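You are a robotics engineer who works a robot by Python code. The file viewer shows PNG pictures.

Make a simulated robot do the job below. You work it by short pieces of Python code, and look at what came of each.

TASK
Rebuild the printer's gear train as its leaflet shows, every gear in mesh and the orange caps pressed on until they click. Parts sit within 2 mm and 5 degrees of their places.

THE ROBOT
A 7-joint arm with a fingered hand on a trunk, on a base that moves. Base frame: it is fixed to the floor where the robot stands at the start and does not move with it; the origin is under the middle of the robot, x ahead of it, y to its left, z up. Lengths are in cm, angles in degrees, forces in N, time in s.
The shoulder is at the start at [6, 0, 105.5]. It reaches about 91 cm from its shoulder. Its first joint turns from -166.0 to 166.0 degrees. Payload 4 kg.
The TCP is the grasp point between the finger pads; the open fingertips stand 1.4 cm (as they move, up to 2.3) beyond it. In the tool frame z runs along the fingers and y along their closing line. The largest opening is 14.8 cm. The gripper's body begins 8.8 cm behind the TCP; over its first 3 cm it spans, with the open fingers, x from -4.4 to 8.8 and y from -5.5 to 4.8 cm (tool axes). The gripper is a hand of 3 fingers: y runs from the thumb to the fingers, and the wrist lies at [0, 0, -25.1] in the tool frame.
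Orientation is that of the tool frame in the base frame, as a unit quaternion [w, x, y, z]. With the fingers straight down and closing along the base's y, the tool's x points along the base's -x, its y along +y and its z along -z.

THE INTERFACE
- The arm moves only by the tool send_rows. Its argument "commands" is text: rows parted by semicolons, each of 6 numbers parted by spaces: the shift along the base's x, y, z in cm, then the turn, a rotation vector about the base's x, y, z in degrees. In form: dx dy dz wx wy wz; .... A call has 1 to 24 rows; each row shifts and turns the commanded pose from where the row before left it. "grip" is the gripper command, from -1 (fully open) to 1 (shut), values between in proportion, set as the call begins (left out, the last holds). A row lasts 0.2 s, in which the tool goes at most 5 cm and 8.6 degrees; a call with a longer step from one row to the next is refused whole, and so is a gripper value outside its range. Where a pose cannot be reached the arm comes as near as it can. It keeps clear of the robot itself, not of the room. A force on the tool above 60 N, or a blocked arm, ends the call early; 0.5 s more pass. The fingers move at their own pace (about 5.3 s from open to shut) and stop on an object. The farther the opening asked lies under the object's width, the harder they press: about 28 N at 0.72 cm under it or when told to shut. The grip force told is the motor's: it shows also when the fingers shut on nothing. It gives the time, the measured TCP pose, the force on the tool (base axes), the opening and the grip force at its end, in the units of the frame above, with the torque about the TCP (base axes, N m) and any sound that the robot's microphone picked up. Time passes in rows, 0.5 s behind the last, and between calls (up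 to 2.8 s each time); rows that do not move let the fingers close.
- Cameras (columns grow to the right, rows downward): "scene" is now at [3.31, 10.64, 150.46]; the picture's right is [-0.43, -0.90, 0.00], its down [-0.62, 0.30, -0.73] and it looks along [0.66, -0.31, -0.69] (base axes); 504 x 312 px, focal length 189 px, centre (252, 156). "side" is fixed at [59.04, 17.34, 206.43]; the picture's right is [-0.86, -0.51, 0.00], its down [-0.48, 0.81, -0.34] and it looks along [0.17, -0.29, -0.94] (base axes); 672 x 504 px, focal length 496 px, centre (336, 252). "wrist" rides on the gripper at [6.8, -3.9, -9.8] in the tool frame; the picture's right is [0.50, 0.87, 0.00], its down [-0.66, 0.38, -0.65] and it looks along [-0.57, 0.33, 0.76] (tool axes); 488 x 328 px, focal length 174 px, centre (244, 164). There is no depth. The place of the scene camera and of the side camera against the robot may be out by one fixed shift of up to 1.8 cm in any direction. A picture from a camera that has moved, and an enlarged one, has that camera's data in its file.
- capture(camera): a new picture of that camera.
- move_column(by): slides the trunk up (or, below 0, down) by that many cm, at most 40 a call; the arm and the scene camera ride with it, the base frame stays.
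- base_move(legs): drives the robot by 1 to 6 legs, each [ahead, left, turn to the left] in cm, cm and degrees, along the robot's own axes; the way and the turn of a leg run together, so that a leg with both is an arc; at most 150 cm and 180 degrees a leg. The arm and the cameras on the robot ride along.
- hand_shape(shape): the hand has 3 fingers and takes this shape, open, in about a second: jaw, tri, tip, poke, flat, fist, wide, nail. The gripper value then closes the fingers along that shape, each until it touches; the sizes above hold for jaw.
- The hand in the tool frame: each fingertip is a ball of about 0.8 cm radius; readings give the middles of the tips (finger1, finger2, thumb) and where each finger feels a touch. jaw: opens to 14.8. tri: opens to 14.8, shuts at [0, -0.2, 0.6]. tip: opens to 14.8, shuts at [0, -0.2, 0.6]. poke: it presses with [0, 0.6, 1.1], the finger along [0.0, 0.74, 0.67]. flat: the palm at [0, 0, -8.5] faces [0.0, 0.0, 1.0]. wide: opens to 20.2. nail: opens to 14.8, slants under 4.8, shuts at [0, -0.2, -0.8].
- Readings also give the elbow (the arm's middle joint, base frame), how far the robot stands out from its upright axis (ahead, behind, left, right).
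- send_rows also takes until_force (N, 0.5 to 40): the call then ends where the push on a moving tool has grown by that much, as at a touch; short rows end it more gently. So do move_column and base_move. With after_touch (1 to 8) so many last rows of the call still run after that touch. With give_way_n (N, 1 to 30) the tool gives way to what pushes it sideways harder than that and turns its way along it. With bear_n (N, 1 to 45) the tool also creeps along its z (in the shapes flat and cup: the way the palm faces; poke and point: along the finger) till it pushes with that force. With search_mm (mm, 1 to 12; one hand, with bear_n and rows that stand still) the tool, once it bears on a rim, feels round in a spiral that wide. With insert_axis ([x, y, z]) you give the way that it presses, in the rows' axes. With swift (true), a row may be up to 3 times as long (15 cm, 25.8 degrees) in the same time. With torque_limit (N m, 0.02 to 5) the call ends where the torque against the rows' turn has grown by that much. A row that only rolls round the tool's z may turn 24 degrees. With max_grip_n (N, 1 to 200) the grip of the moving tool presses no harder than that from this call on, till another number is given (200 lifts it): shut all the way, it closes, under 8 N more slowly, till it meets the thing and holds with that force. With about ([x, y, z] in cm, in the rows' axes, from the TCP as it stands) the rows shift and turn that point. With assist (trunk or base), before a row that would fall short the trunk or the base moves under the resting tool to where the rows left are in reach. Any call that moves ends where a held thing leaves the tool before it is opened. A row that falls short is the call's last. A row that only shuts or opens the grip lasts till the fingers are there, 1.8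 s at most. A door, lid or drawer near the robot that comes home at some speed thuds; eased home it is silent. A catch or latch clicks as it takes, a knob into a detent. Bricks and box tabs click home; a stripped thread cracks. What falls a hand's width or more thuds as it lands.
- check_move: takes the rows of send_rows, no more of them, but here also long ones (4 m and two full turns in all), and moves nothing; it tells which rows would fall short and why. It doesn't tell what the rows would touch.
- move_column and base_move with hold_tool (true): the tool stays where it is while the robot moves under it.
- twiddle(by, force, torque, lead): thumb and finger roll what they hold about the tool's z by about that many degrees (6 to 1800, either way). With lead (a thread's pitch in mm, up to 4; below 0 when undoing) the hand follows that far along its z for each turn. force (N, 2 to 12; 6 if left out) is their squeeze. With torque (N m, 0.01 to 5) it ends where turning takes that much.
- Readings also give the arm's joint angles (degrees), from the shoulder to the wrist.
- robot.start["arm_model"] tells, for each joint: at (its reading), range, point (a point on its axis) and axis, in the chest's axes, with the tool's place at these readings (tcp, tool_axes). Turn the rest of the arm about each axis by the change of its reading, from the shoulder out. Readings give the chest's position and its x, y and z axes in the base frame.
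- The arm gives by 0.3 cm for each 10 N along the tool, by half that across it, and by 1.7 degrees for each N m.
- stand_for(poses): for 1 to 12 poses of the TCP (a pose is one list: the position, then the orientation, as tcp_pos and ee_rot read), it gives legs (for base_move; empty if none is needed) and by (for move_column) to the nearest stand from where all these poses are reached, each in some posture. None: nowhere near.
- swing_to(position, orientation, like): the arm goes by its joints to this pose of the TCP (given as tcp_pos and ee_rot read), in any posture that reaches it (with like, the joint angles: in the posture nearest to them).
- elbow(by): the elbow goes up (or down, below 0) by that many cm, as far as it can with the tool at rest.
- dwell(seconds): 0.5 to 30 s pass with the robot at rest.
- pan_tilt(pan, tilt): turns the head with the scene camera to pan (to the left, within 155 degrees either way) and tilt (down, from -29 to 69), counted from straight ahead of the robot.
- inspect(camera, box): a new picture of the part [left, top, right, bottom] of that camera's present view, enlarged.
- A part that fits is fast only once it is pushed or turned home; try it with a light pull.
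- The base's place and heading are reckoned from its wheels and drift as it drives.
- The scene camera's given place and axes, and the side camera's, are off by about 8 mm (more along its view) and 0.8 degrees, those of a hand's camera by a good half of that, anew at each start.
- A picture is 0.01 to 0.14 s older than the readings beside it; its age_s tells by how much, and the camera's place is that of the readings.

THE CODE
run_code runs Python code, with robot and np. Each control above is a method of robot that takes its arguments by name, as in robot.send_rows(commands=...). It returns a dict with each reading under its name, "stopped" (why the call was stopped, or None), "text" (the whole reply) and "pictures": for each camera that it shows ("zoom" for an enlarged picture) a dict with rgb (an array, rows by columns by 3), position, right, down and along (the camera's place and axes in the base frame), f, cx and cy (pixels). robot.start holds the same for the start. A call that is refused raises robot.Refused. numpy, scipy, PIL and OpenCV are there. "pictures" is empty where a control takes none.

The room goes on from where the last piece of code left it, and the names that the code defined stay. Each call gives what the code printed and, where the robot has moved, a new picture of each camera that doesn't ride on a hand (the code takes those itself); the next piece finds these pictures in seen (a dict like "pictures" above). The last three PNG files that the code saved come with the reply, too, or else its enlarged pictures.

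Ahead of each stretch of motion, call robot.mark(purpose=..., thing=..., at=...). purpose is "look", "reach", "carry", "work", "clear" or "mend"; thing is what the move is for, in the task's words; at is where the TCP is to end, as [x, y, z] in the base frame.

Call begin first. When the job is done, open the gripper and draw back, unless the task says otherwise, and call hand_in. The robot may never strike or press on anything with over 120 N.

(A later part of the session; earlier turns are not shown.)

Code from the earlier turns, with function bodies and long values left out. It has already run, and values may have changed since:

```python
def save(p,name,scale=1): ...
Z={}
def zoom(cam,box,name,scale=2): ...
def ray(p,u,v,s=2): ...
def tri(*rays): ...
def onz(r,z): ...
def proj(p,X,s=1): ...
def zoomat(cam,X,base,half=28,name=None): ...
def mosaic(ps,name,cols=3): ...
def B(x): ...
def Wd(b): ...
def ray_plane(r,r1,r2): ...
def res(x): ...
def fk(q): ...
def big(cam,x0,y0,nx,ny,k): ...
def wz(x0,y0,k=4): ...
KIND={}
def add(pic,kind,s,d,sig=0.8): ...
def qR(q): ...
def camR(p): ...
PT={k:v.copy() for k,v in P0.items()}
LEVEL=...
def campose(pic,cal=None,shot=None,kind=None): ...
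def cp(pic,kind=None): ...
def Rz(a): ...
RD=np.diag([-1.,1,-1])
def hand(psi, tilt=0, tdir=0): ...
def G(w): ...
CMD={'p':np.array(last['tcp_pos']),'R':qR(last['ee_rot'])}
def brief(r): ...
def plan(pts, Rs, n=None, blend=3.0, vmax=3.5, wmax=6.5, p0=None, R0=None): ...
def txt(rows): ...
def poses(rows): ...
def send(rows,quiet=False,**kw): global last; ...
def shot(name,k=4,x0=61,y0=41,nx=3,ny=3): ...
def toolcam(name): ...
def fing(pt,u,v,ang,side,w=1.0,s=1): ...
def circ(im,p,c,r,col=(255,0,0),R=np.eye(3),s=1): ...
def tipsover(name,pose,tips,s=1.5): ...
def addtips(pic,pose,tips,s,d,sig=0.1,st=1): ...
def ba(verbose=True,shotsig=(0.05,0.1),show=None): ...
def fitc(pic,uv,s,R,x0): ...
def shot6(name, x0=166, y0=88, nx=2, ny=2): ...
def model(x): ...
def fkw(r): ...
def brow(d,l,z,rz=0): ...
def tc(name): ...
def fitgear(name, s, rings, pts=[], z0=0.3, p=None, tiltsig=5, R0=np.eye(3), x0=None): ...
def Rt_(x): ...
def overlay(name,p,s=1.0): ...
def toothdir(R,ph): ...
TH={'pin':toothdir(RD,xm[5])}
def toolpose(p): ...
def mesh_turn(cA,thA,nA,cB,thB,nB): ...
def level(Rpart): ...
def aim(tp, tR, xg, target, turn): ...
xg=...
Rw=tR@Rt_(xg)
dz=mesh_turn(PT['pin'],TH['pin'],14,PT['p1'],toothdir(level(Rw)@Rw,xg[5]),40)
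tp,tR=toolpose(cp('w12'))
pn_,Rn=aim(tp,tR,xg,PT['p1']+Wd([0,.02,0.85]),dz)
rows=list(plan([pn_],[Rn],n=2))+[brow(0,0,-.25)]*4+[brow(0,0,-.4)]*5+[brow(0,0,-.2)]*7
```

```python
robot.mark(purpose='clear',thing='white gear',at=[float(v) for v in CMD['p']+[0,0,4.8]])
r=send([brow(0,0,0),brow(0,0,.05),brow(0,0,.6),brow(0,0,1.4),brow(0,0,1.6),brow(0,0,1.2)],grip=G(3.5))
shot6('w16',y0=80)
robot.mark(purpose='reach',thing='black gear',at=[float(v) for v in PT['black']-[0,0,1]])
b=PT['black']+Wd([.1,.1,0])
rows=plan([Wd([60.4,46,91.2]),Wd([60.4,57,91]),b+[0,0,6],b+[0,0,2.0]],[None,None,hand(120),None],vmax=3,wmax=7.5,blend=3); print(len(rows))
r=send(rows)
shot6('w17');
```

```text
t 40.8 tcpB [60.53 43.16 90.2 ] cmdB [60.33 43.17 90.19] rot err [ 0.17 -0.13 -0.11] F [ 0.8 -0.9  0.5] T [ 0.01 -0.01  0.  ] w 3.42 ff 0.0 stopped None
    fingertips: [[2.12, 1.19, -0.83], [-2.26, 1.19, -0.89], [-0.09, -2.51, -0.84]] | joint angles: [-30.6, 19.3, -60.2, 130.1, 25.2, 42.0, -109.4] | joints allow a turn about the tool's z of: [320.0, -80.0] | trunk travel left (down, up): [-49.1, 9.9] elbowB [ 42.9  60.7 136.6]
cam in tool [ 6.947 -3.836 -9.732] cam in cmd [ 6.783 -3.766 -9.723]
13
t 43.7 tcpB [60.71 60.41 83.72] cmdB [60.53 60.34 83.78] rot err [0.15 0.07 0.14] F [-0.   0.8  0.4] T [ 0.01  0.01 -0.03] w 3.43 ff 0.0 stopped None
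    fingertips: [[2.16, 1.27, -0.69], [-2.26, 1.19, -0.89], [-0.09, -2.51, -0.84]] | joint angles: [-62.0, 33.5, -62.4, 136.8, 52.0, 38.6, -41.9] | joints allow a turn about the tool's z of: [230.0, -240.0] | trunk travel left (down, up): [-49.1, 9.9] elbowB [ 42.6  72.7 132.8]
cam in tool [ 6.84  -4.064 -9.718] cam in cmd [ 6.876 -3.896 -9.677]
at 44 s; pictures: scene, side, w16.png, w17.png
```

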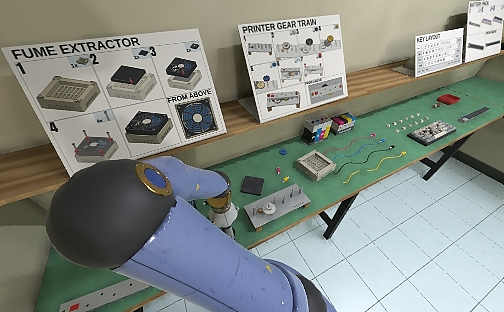

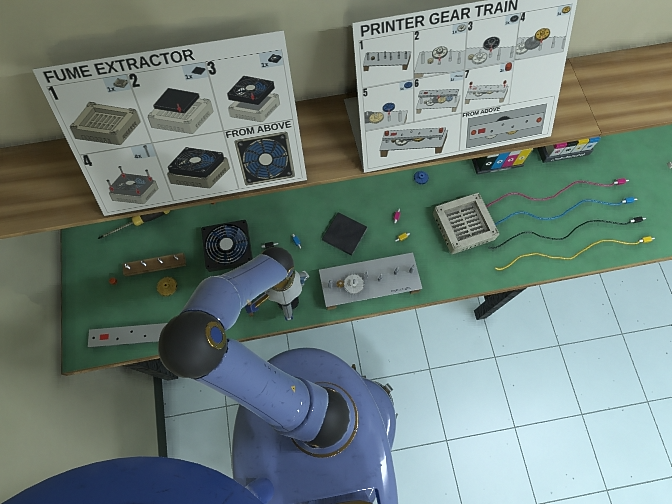

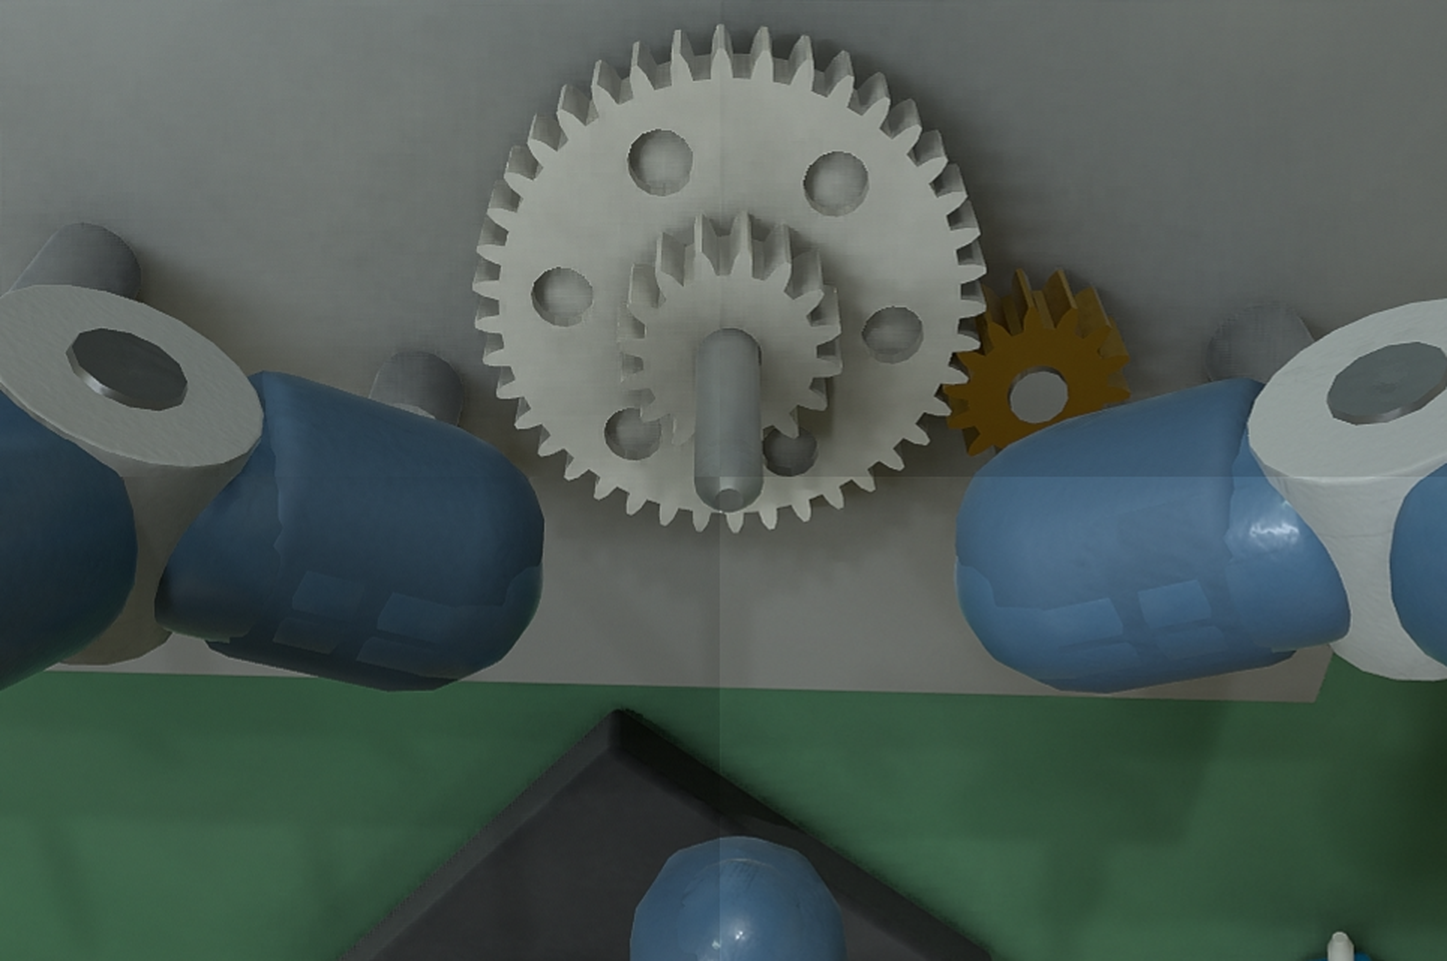

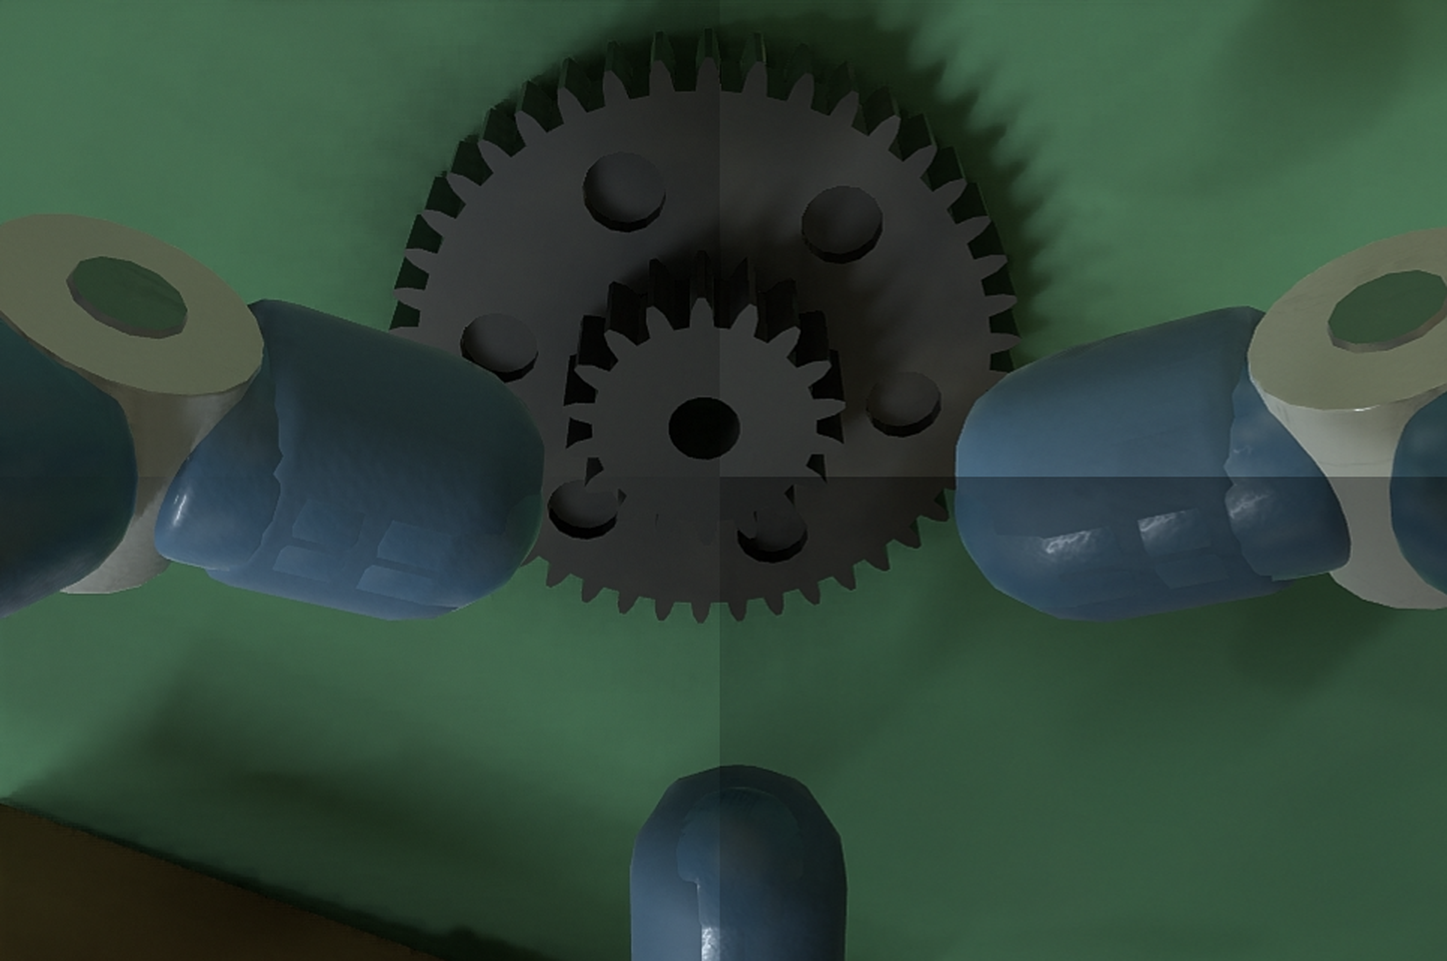

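```python
add('w16',('wrist',1,'w16'),1.5,{'p1':(728,499),'pin':(1038,397),'c0':(1314,702)},.8)
add('w17',('wrist',1,'w17'),1.5,{'black':(704,428)},.8)
xb=fitgear('w17',1.5,[([(395,293),(405,251),(424,212),(448,175),(481,142),(519,112),(562,89),(609,71),(659,62),(709,59),(760,63),(809,74),(856,92),(898,117),(936,147),(966,181),(991,219),(1008,259),(1017,300),(1019,342),(917,546),(886,569),(853,589),(817,604),(779,615),(740,621),(701,623),(661,620),(623,613),(585,602),(549,586)],2.855,44,0)],[(.9,(704,428))],z0=3,tiltsig=.3)
GC=np.array([-.06,-.04,0])
dv=CMD['R']@(xb[:3]-GC); print(B(dv))
def comedown(dv,grip=None,f=3.0):
    h=-dv[2]; n=max(2,int(np.ceil((h-.3)/.5)))
    m=min(n,3)
    rows=[[dv[0]/m*(i<m),dv[1]/m*(i<m),-(h-.3)/n,0,0,0] for i in range(n)]+[brow(0,0,-.12)]*7
    kw={} if grip is None else {'grip':grip}
    return send(rows,until_force=f,**kw)
r=comedown(dv)
if r['stopped'] and r['tcp_pos'][2]<81.1:
    r=send([brow(0,0,0)]*6,grip=1,max_grip_n=6,bear_n=3)
shot6('w18');
```

```text
w17 face centre [-0.164 -0.234  2.895] tilt [0.03 0.05] phase [3.28] rms 0.71 sd [0.   0.   0.01 0.11 0.1 ]
[-0.194 -0.104 -2.895]
t 46.8 tcpB [60.34 60.23 80.73] cmdB [60.34 60.24 80.35] rot err [ 0.11 -0.04  0.14] F [-0.6  0.   2.2] T [ 0.01 -0.01  0.  ] w 3.48 ff 0.1 stopped stopped in row 13: the force on the tool changed by as much as was asked; the commanded pose now lies on the row's line, as far along as the tool got
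    fingertips: [[2.16, 1.27, -0.69], [-2.17, 1.36, -0.81], [-0.09, -2.51, -0.84]] | touch: [[1.64, 1.08, 0.0], [-1.84, 0.95, 0.04], [0.01, -2.43, -0.01]] | joint angles: [-56.3, 36.7, -55.5, 137.7, 59.9, 35.0, -48.7] | joints allow a turn about the tool's z of: [230.0, -240.0] | trunk travel left (down, up): [-49.0, 10.0] | stopped in row 13: the force on the tool changed by as much as was asked; the commanded pose now lies on the row's line, as far along as the tool got elbowB [ 44.7  73.  131.4]
t 48.8 tcpB [60.39 60.33 80.61] cmdB [60.34 60.23 80.73] rot err [ 0.11 -0.04  0.14] F [0.5 0.4 3.4] T [0.01 0.   0.  ] w 2.29 ff 6.6 stopped None
    mean force: [0.47, -0.56, 2.26] | fingertips: [[1.52, 0.88, -0.92], [-1.54, 0.82, -0.92], [0.05, -2.02, -0.9]] | touch: [[1.19, 0.64, -0.72], [-1.1, 0.6, -0.68], [0.0, -1.52, -0.73]] | joint angles: [-56.1, 36.8, -55.2, 137.7, 60.2, 34.9, -48.9] | joints allow a turn about the tool's z of: [230.0, -240.0] | trunk travel left (down, up): [-49.0, 10.0] elbowB [ 44.7  72.9 131.1]
cam in tool [ 6.688 -3.854 -9.69 ] cam in cmd [ 6.66  -3.878 -9.7  ]
at 49 s; pictures: scene, side, w18.png
```

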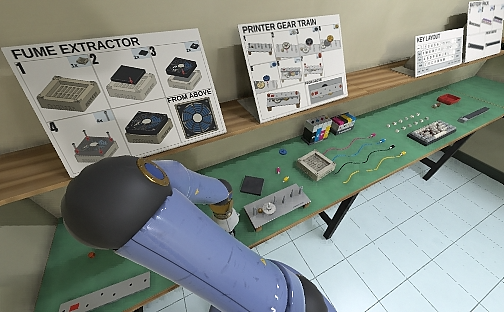

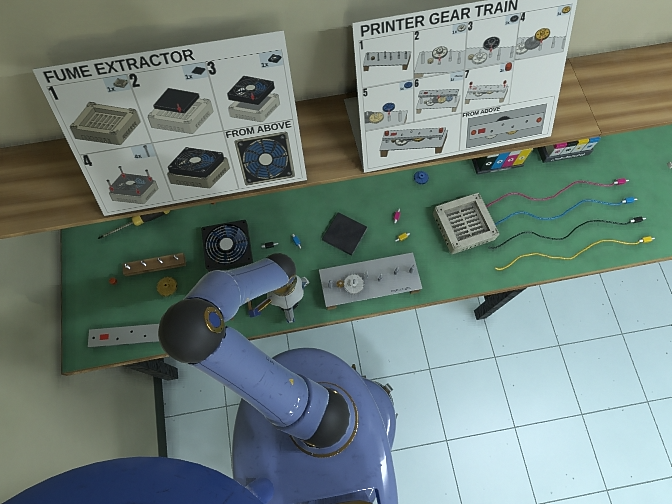

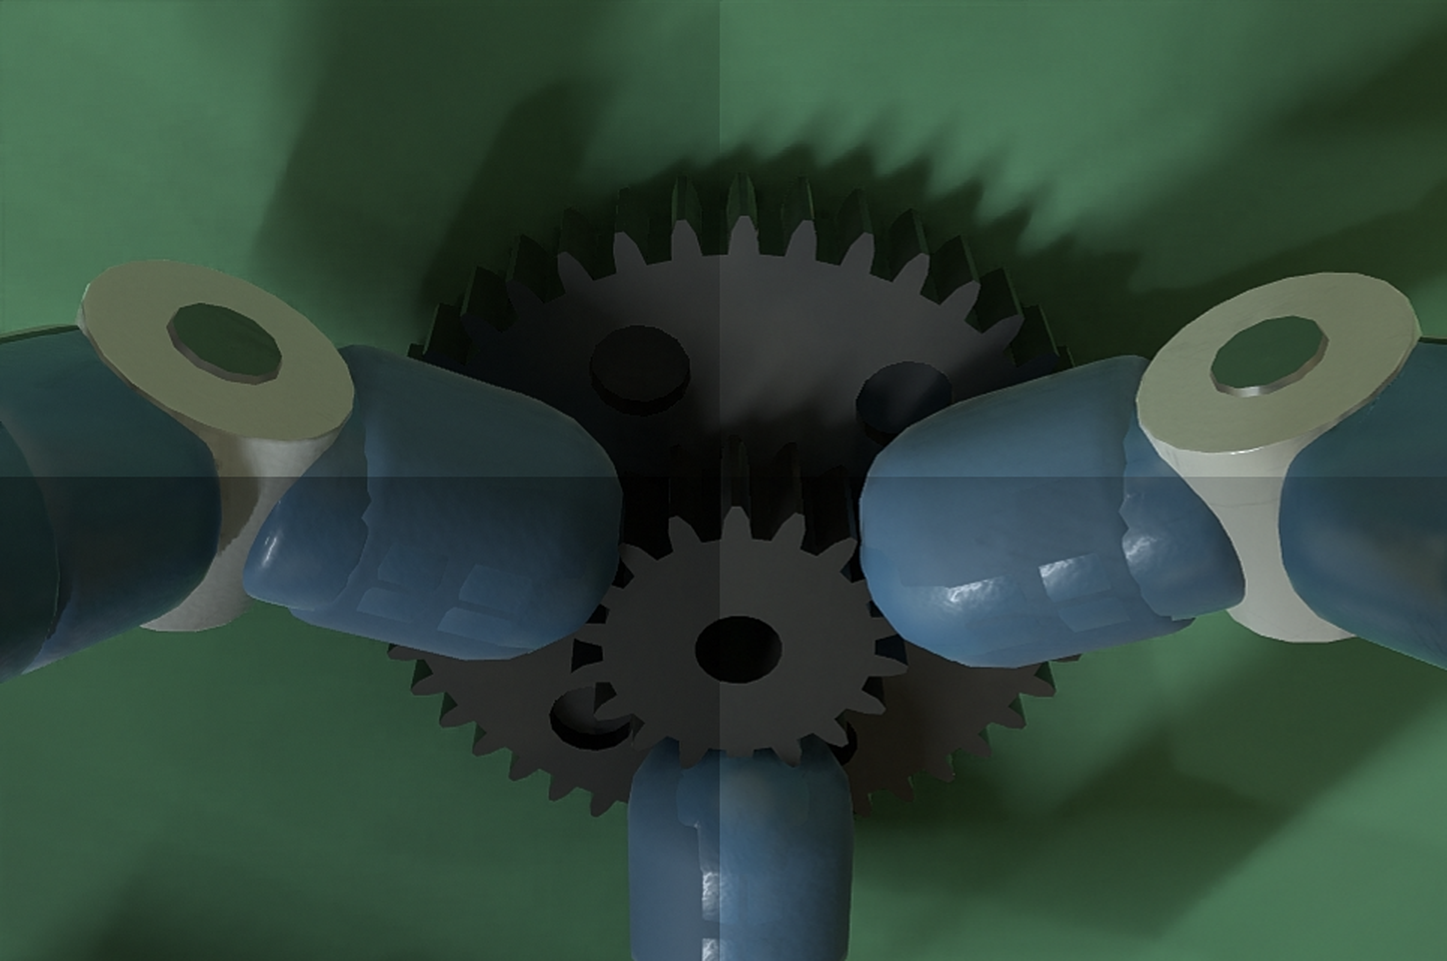

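```python
robot.mark(purpose='carry',thing='black gear',at=[float(v) for v in (*PT['p2'][:2],86.2)])
r=send([brow(0,0,.4),brow(0,0,.8),brow(0,0,.8)])
p=shot6('w19')
def bright(name,g=0.6,s=1.5):
    q=dict(Z[name]); q['rgb']=(255*(q['rgb']/255.)**g).astype(np.uint8); save(q,name+'.png',s)
bright('w19')
ba(shotsig=(0.08,0.12),show=['p1','p2','pin','black'])
xw=fitgear('w16',1.5,[([(476,249),(474,287),(476,324),(484,359),(498,393),(517,424),(539,452),(565,477),(595,498),(628,514),(663,524),(699,531),(735,533),(772,529),(807,521),(841,508),(872,490),(902,468),(928,442),(949,413),(967,380),(978,345),(985,309),(985,272),(979,233),(967,195),(485,210),(504,174),(528,140),(558,111),(594,86),(633,68),(676,56),(720,51),(765,53),(809,61),(851,77),(888,99),(921,127)],2.605,40,0),([(744,257),(790,271),(824,300),(842,339),(839,378),(826,408),(628,322),(622,363),(652,288),(695,263)],1.1,16,.9)],[],p=cp('w16'),R0=RD,x0=[*PT['p1'][:2],85,0,0],tiltsig=3); print(B(xw[:3]))
```

```text
t 49.9 tcpB [60.38 60.2  82.55] cmdB [60.39 60.33 82.61] rot err [ 0.11 -0.04  0.14] F [-0.3  0.1 -0.2] T [-0.02  0.03  0.01] w 1.48 ff 0.0 stopped stopped in row 3: the held thing left the tool; the commanded pose is now the measured one
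    fingertips: [[1.08, 0.59, -0.85], [-0.98, 0.57, -1.03], [-0.05, -1.56, -0.89]] | joint angles: [-59.7, 34.3, -59.8, 137.6, 54.8, 36.9, -44.7] | joints allow a turn about the tool's z of: [230.0, -240.0] | trunk travel left (down, up): [-49.0, 10.0] | stopped in row 3: the held thing left the tool; the commanded pose is now the measured one elbowB [ 43.2  72.5 132.7]
cam in tool [ 6.859 -3.956 -9.71 ] cam in cmd [ 6.831 -3.98  -9.72 ]
side [ 0.49   0.134  0.944  0.468  0.129 -0.012] [0.288 0.318 0.202 0.144 0.133 0.105]
scene [ 1.459  0.109  2.286  0.1   -0.285  0.622] [0.122 0.107 0.121 0.067 0.092 0.083]
wrist [-0.441  0.655  0.45   0.244  0.065 -0.096] [0.057 0.054 0.065 0.11  0.105 0.1  ]
odo [-0.432 -0.519  0.235] [0.073 0.094 0.048]
w12 [ 0.072 -0.001 -0.059  0.048  0.013  0.091]
w16 [-0.086 -0.068 -0.056  0.006 -0.004  0.01 ]
w17 [ 0.088  0.014  0.002 -0.008  0.042  0.007]
w2 [-0.021  0.034 -0.026  0.004 -0.001 -0.073]
black [60.356 60.23  81.815] [0.08 0.07 0.08]
p1 [60.336 43.012 88.431] [0.05 0.05 0.07]
p2 [61.857 39.584 88.427] [0.05 0.05 0.07]
pin [61.068 46.312 85.095] [0.06 0.05 0.09]
a 0.30 ; b 0.60 ; b3 0.00 ; c 0.36 ; c1 0.42 ; c2 0.20 ; d 0.46 ; e 0.46 ; f 0.70 ; fL 0.53 ; fL2 0.25 ; g 0.58 ; w0z 0.56 ; w1 0.83 ; w10 0.68 ; w10L 0.55 ; w10R 0.18 ; w11 0.38 ; w12 0.42 ; w12L 0.39 ; w13 0.64 ; w16 0.22 ; w17 0.09 ; w2 0.27 ; 
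fix [-0.1  0.4 -0.1 -1.3  0.1  0.4 -0.8  0.4  0.6  1.2 -0.7  0.2  0.1  0.8
 -1.7  0.5 -0.5 -0.1 -0.4 -0.3  1.5 -0.   2.  -1.4  1.9  1.   0.7  0.1
 -0.5 -1.3]
w16 face centre [ 72.256 -16.242  85.12 ] tilt [-1.7   1.62] phase [-0.42  6.94] rms 2.54 sd [0.   0.   0.01 0.11 0.11]
[60.269 43.039 85.12 ]
at 50 s; pictures: scene, side, w19.png
```

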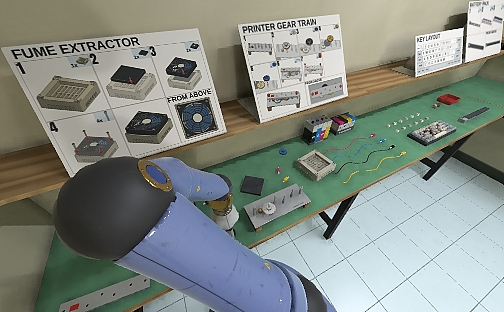

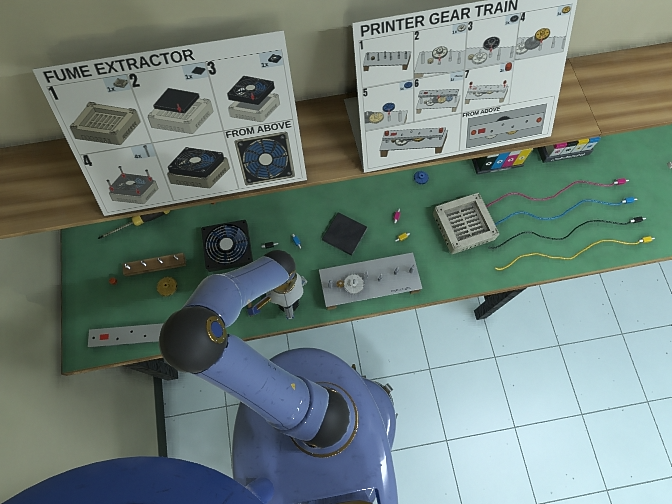

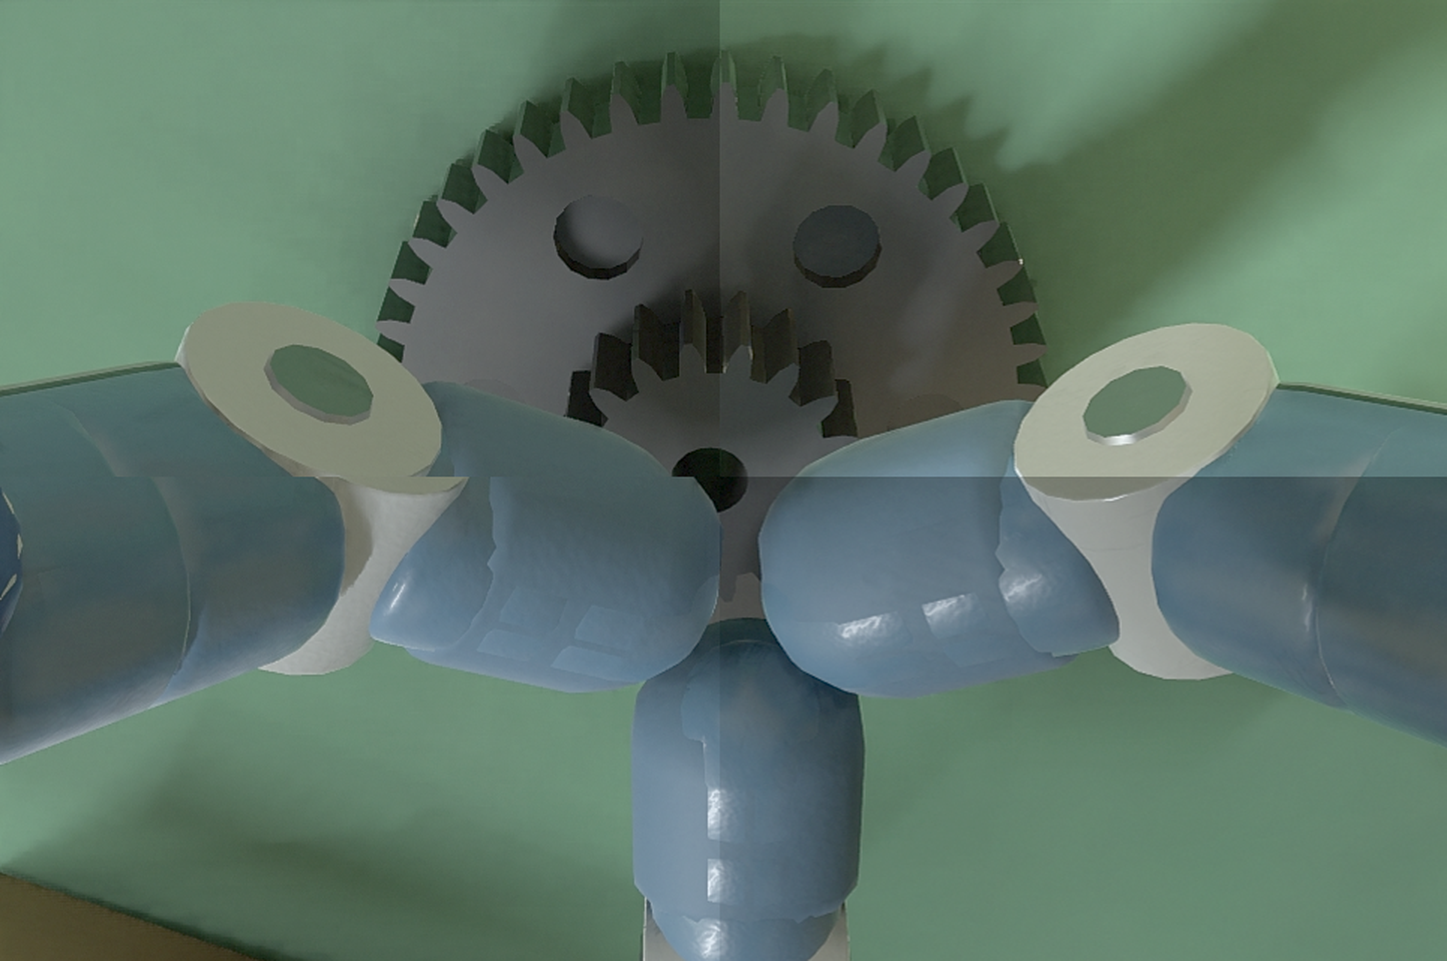

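```python
xb=fitgear('w19',1.5,[([(376,326),(388,283),(409,242),(437,203),(473,167),(515,136),(563,112),(615,95),(670,85),(726,84),(781,89),(834,104),(885,125),(929,153),(969,186),(1000,224),(1024,265),(1039,307),(1047,351)],2.855,44,0)],[(.9,(710,480))],z0=2,tiltsig=.1)
dv=CMD['R']@(xb[:3]-GC); print(B(dv))
robot.mark(purpose='mend',thing='black gear',at=[float(v) for v in CMD['p']+dv+[0,0,.4]])
h=-dv[2]-0.38
rows=[[dv[0]/2,dv[1]/2,0,0,0,0]]*2+[brow(0,0,-.15)]*2+[brow(0,0,-(h-.3)/3)]*3
r=send(rows,grip=G(3.3),until_force=3)
if not r['stopped']:
    r=send([brow(0,0,0)]*4,grip=1,max_grip_n=6)
shot6('w20'); bright('w20')
```

```text
w19 face centre [ 0.045 -0.31   1.712] tilt [0.01 0.04] phase [-3.4] rms 1.0 sd [0.   0.   0.01 0.09 0.09]
[-0.27   0.105 -1.712]
t 52.1 tcpB [60.05 60.28 81.2 ] cmdB [60.11 60.3  81.22] rot err [ 0.11 -0.04  0.14] F [-1.   0.7  0. ] T [-0.02  0.03  0.  ] w 3.2 ff 0.1 stopped None
    fingertips: [[2.11, 1.18, -0.81], [-2.12, 1.23, -0.81], [-0.06, -2.49, -0.83]] | joint angles: [-57.1, 35.3, -56.3, 138.4, 58.1, 34.8, -47.4] | joints allow a turn about the tool's z of: [230.0, -240.0] | trunk travel left (down, up): [-49.0, 10.0] elbowB [ 44.3  72.6 132. ]
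t 53.9 tcpB [60.04 60.27 81.22] cmdB [60.11 60.3  81.22] rot err [ 0.11 -0.04  0.14] F [0.4 1.2 0.8] T [-0.03  0.03 -0.01] w 1.86 ff 6.3 stopped None
    mean force: [0.16, -0.06, 0.7] | fingertips: [[1.57, 0.93, -0.77], [-1.46, 0.91, -0.84], [0.04, -1.72, -0.75]] | touch: [[1.11, 0.56, -0.16], [-0.94, 0.77, -0.14], [-0.09, -1.22, -0.09]] | joint angles: [-57.2, 35.3, -56.4, 138.4, 58.0, 34.8, -47.4] | joints allow a turn about the tool's z of: [230.0, -240.0] | trunk travel left (down, up): [-49.0, 10.0] elbowB [ 43.8  72.5 131.9]
cam in tool [ 6.755 -4.049 -9.77 ] cam in cmd [ 6.695 -4.14  -9.782]
at 54 s; pictures: scene, side, w20.png
```

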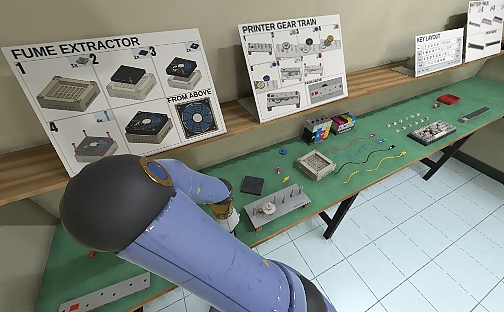

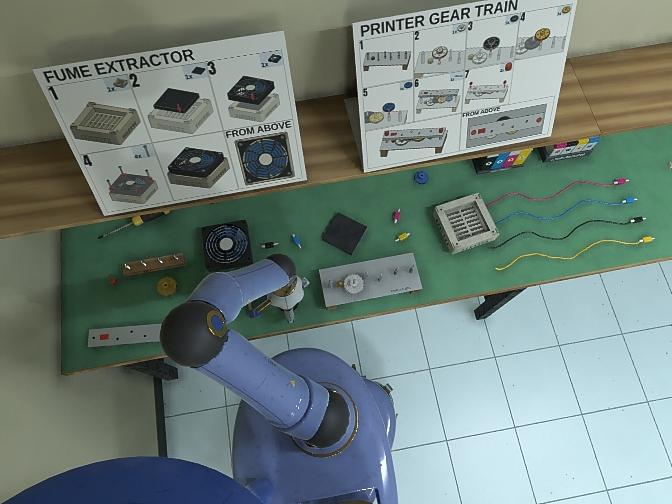

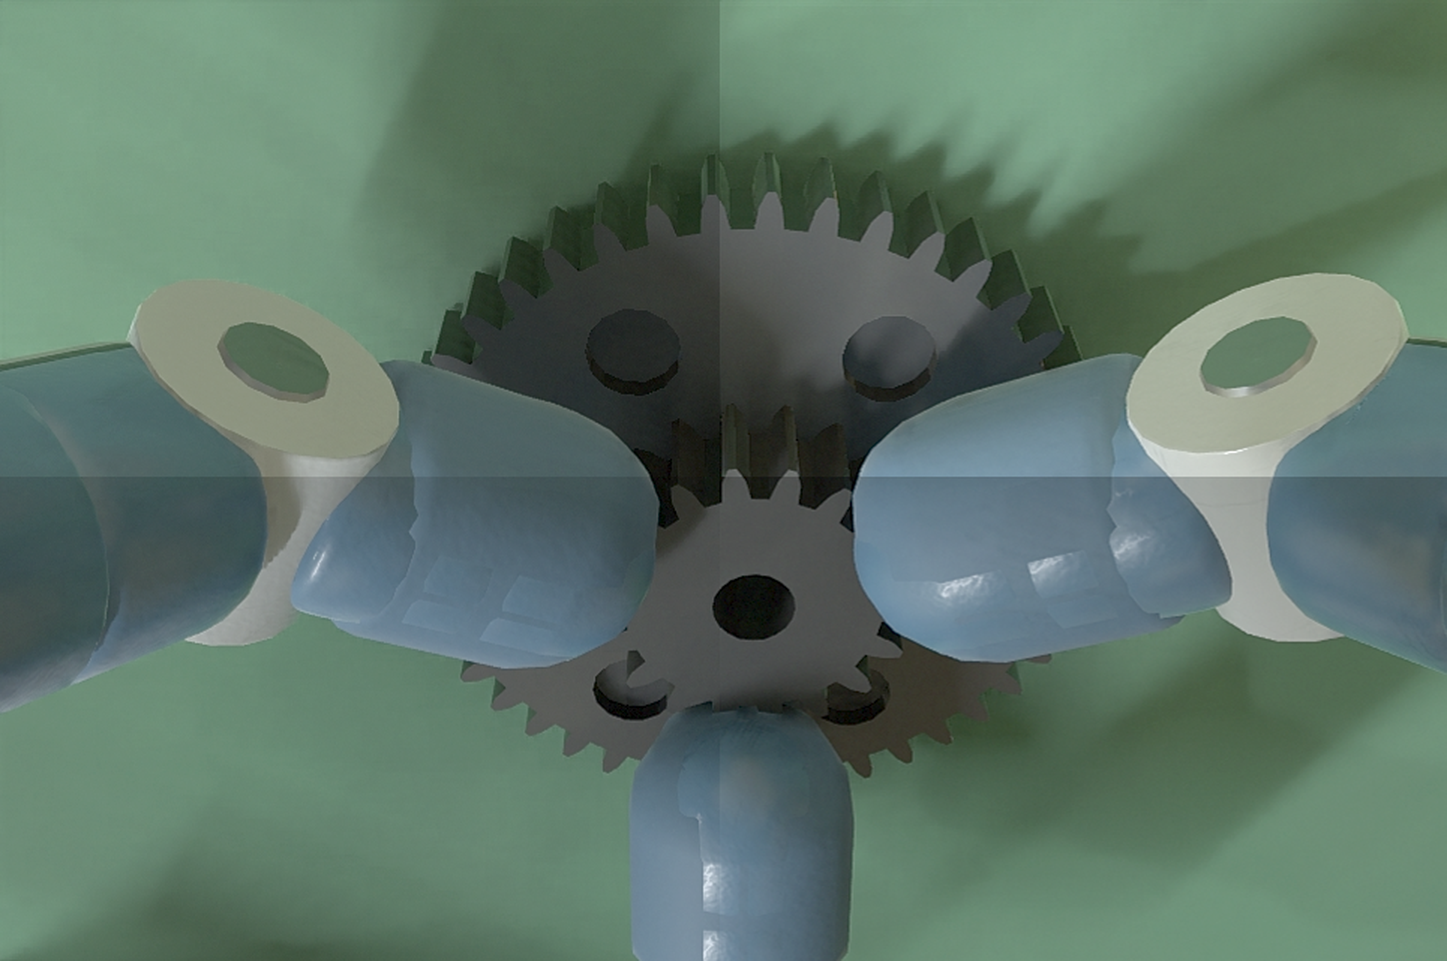

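```python
robot.mark(purpose='carry',thing='black gear',at=[float(v) for v in (*PT['p2'][:2],86.2)])
r=send([brow(0,0,.08),brow(0,0,.12),brow(0,0,.2),brow(0,0,.4),brow(0,0,.4)])
shot6('w21'); bright('w21')
```

```text
t 55.2 tcpB [60.   60.33 82.59] cmdB [60.11 60.3  82.42] rot err [ 0.11 -0.04  0.14] F [ 0.  -0.3  0.2] T [0.03 0.02 0.  ] w 1.87 ff 6.3 stopped None
    fingertips: [[1.57, 0.93, -0.77], [-1.46, 0.91, -0.84], [0.04, -1.72, -0.75]] | touch: [[1.1, 0.54, -0.09], [-1.03, 0.71, -0.06], [-0.15, -1.21, -0.1]] | joint angles: [-59.7, 33.8, -59.3, 138.2, 54.6, 36.2, -44.4] | joints allow a turn about the tool's z of: [230.0, -240.0] | trunk travel left (down, up): [-49.0, 10.0] elbowB [ 42.8  72.5 132.4]
cam in tool [ 6.794 -3.853 -9.56 ] cam in cmd [ 6.796 -3.983 -9.742]
at 55 s; pictures: scene, side, w21.png
```

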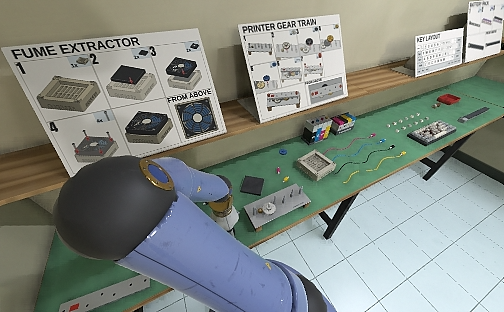

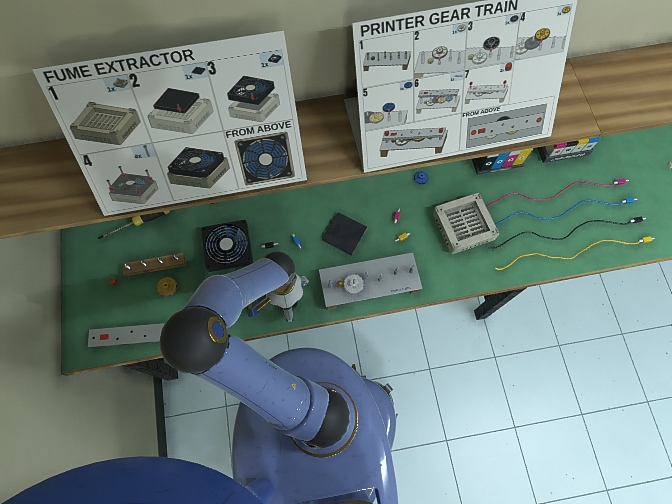

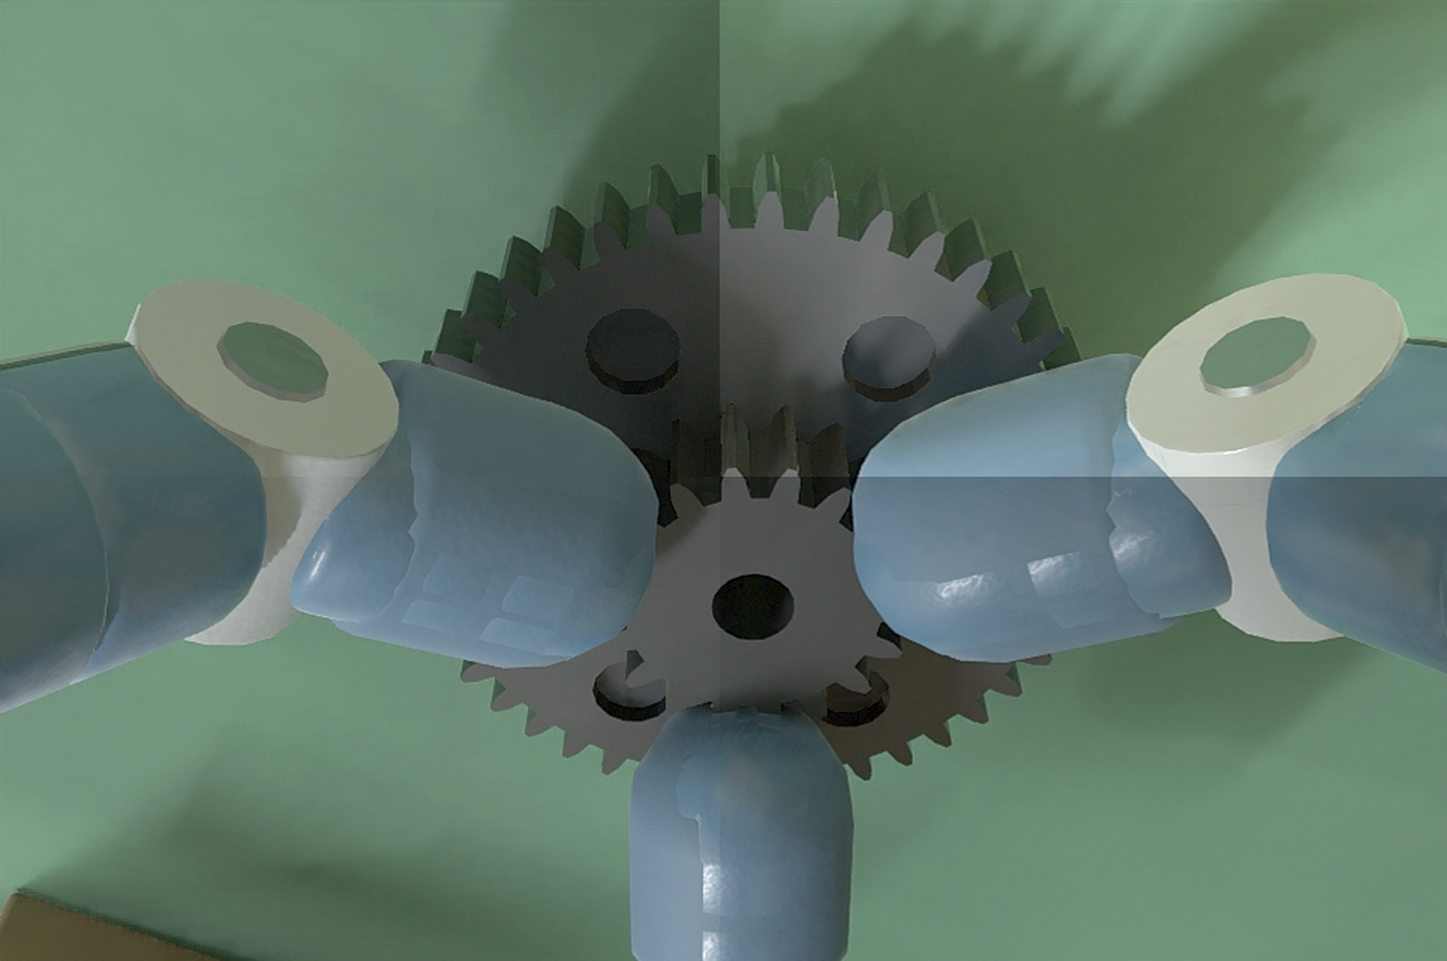

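```python
xg=fitgear('w21',1.5,[([(461,316),(501,279),(546,249),(598,224),(653,206),(711,195),(771,193),(831,198),(888,211),(942,233),(990,262),(1032,297),(1064,337),(1019,694),(986,721),(949,745),(909,764),(867,780),(607,773),(567,756),(528,735),(492,709),(462,680)],2.855,44,0),([(605,184),(656,166),(712,155),(769,152),(557,207),(513,237)],2.855,44,-.75)],[(.9,(753,607))])
TH['wp']=toothdir(RD,xw[6])
tp,tR=CMD['p'],CMD['R']; Rw=tR@Rt_(xg)
dz=mesh_turn(PT['p1'],TH['wp'],16,PT['p2'],toothdir(level(Rw)@Rw,xg[5]),44); print(dz)
pn_,Rn=aim(tp,tR,xg,PT['p2']+Wd([0,.02,1.55]),dz)
rows=plan([Wd([60.2,59.5,91.6]),Wd([61.7,42,91.8]),pn_],[None,Rn,None],vmax=2.6,blend=3); print(len(rows))
r=send(rows)
shot6('w22',x0=126,y0=30,nx=3,ny=3); shot6('w23',y0=60); KIND['w23']=KIND['w22']
```

```text
w21 face centre [-0.05   0.128  0.446] tilt [-0.45 -0.18] phase [-3.98] rms 1.22 sd [0.   0.   0.01 0.1  0.09]
1.353763946210762
15
t 58.6 tcpB [61.58 39.67 90.47] cmdB [61.73 39.65 90.42] rot err [ 0.17  0.15 -0.08] F [ 0.5  0.5 -0.7] T [-0.01 -0.01 -0.02] w 1.88 ff 5.8 stopped None
    fingertips: [[1.57, 0.93, -0.77], [-1.46, 0.91, -0.84], [0.04, -1.72, -0.75]] | touch: [[1.09, 0.53, -0.13], [-1.04, 0.67, -0.21], [-0.05, -1.24, -0.01]] | joint angles: [-28.1, 29.7, -67.0, 123.5, 36.1, 50.8, -62.9] | joints allow a turn about the tool's z of: [260.0, -130.0] | trunk travel left (down, up): [-49.0, 10.0] elbowB [ 47.2  62.  133.8]
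cam in tool [ 6.696 -3.933 -9.668] cam in cmd [ 6.694 -4.045 -9.743]
cam in tool [ 6.696 -3.933 -9.668] cam in cmd [ 6.694 -4.045 -9.743]
at 59 s; pictures: scene, side, w22.png, w23.png
```

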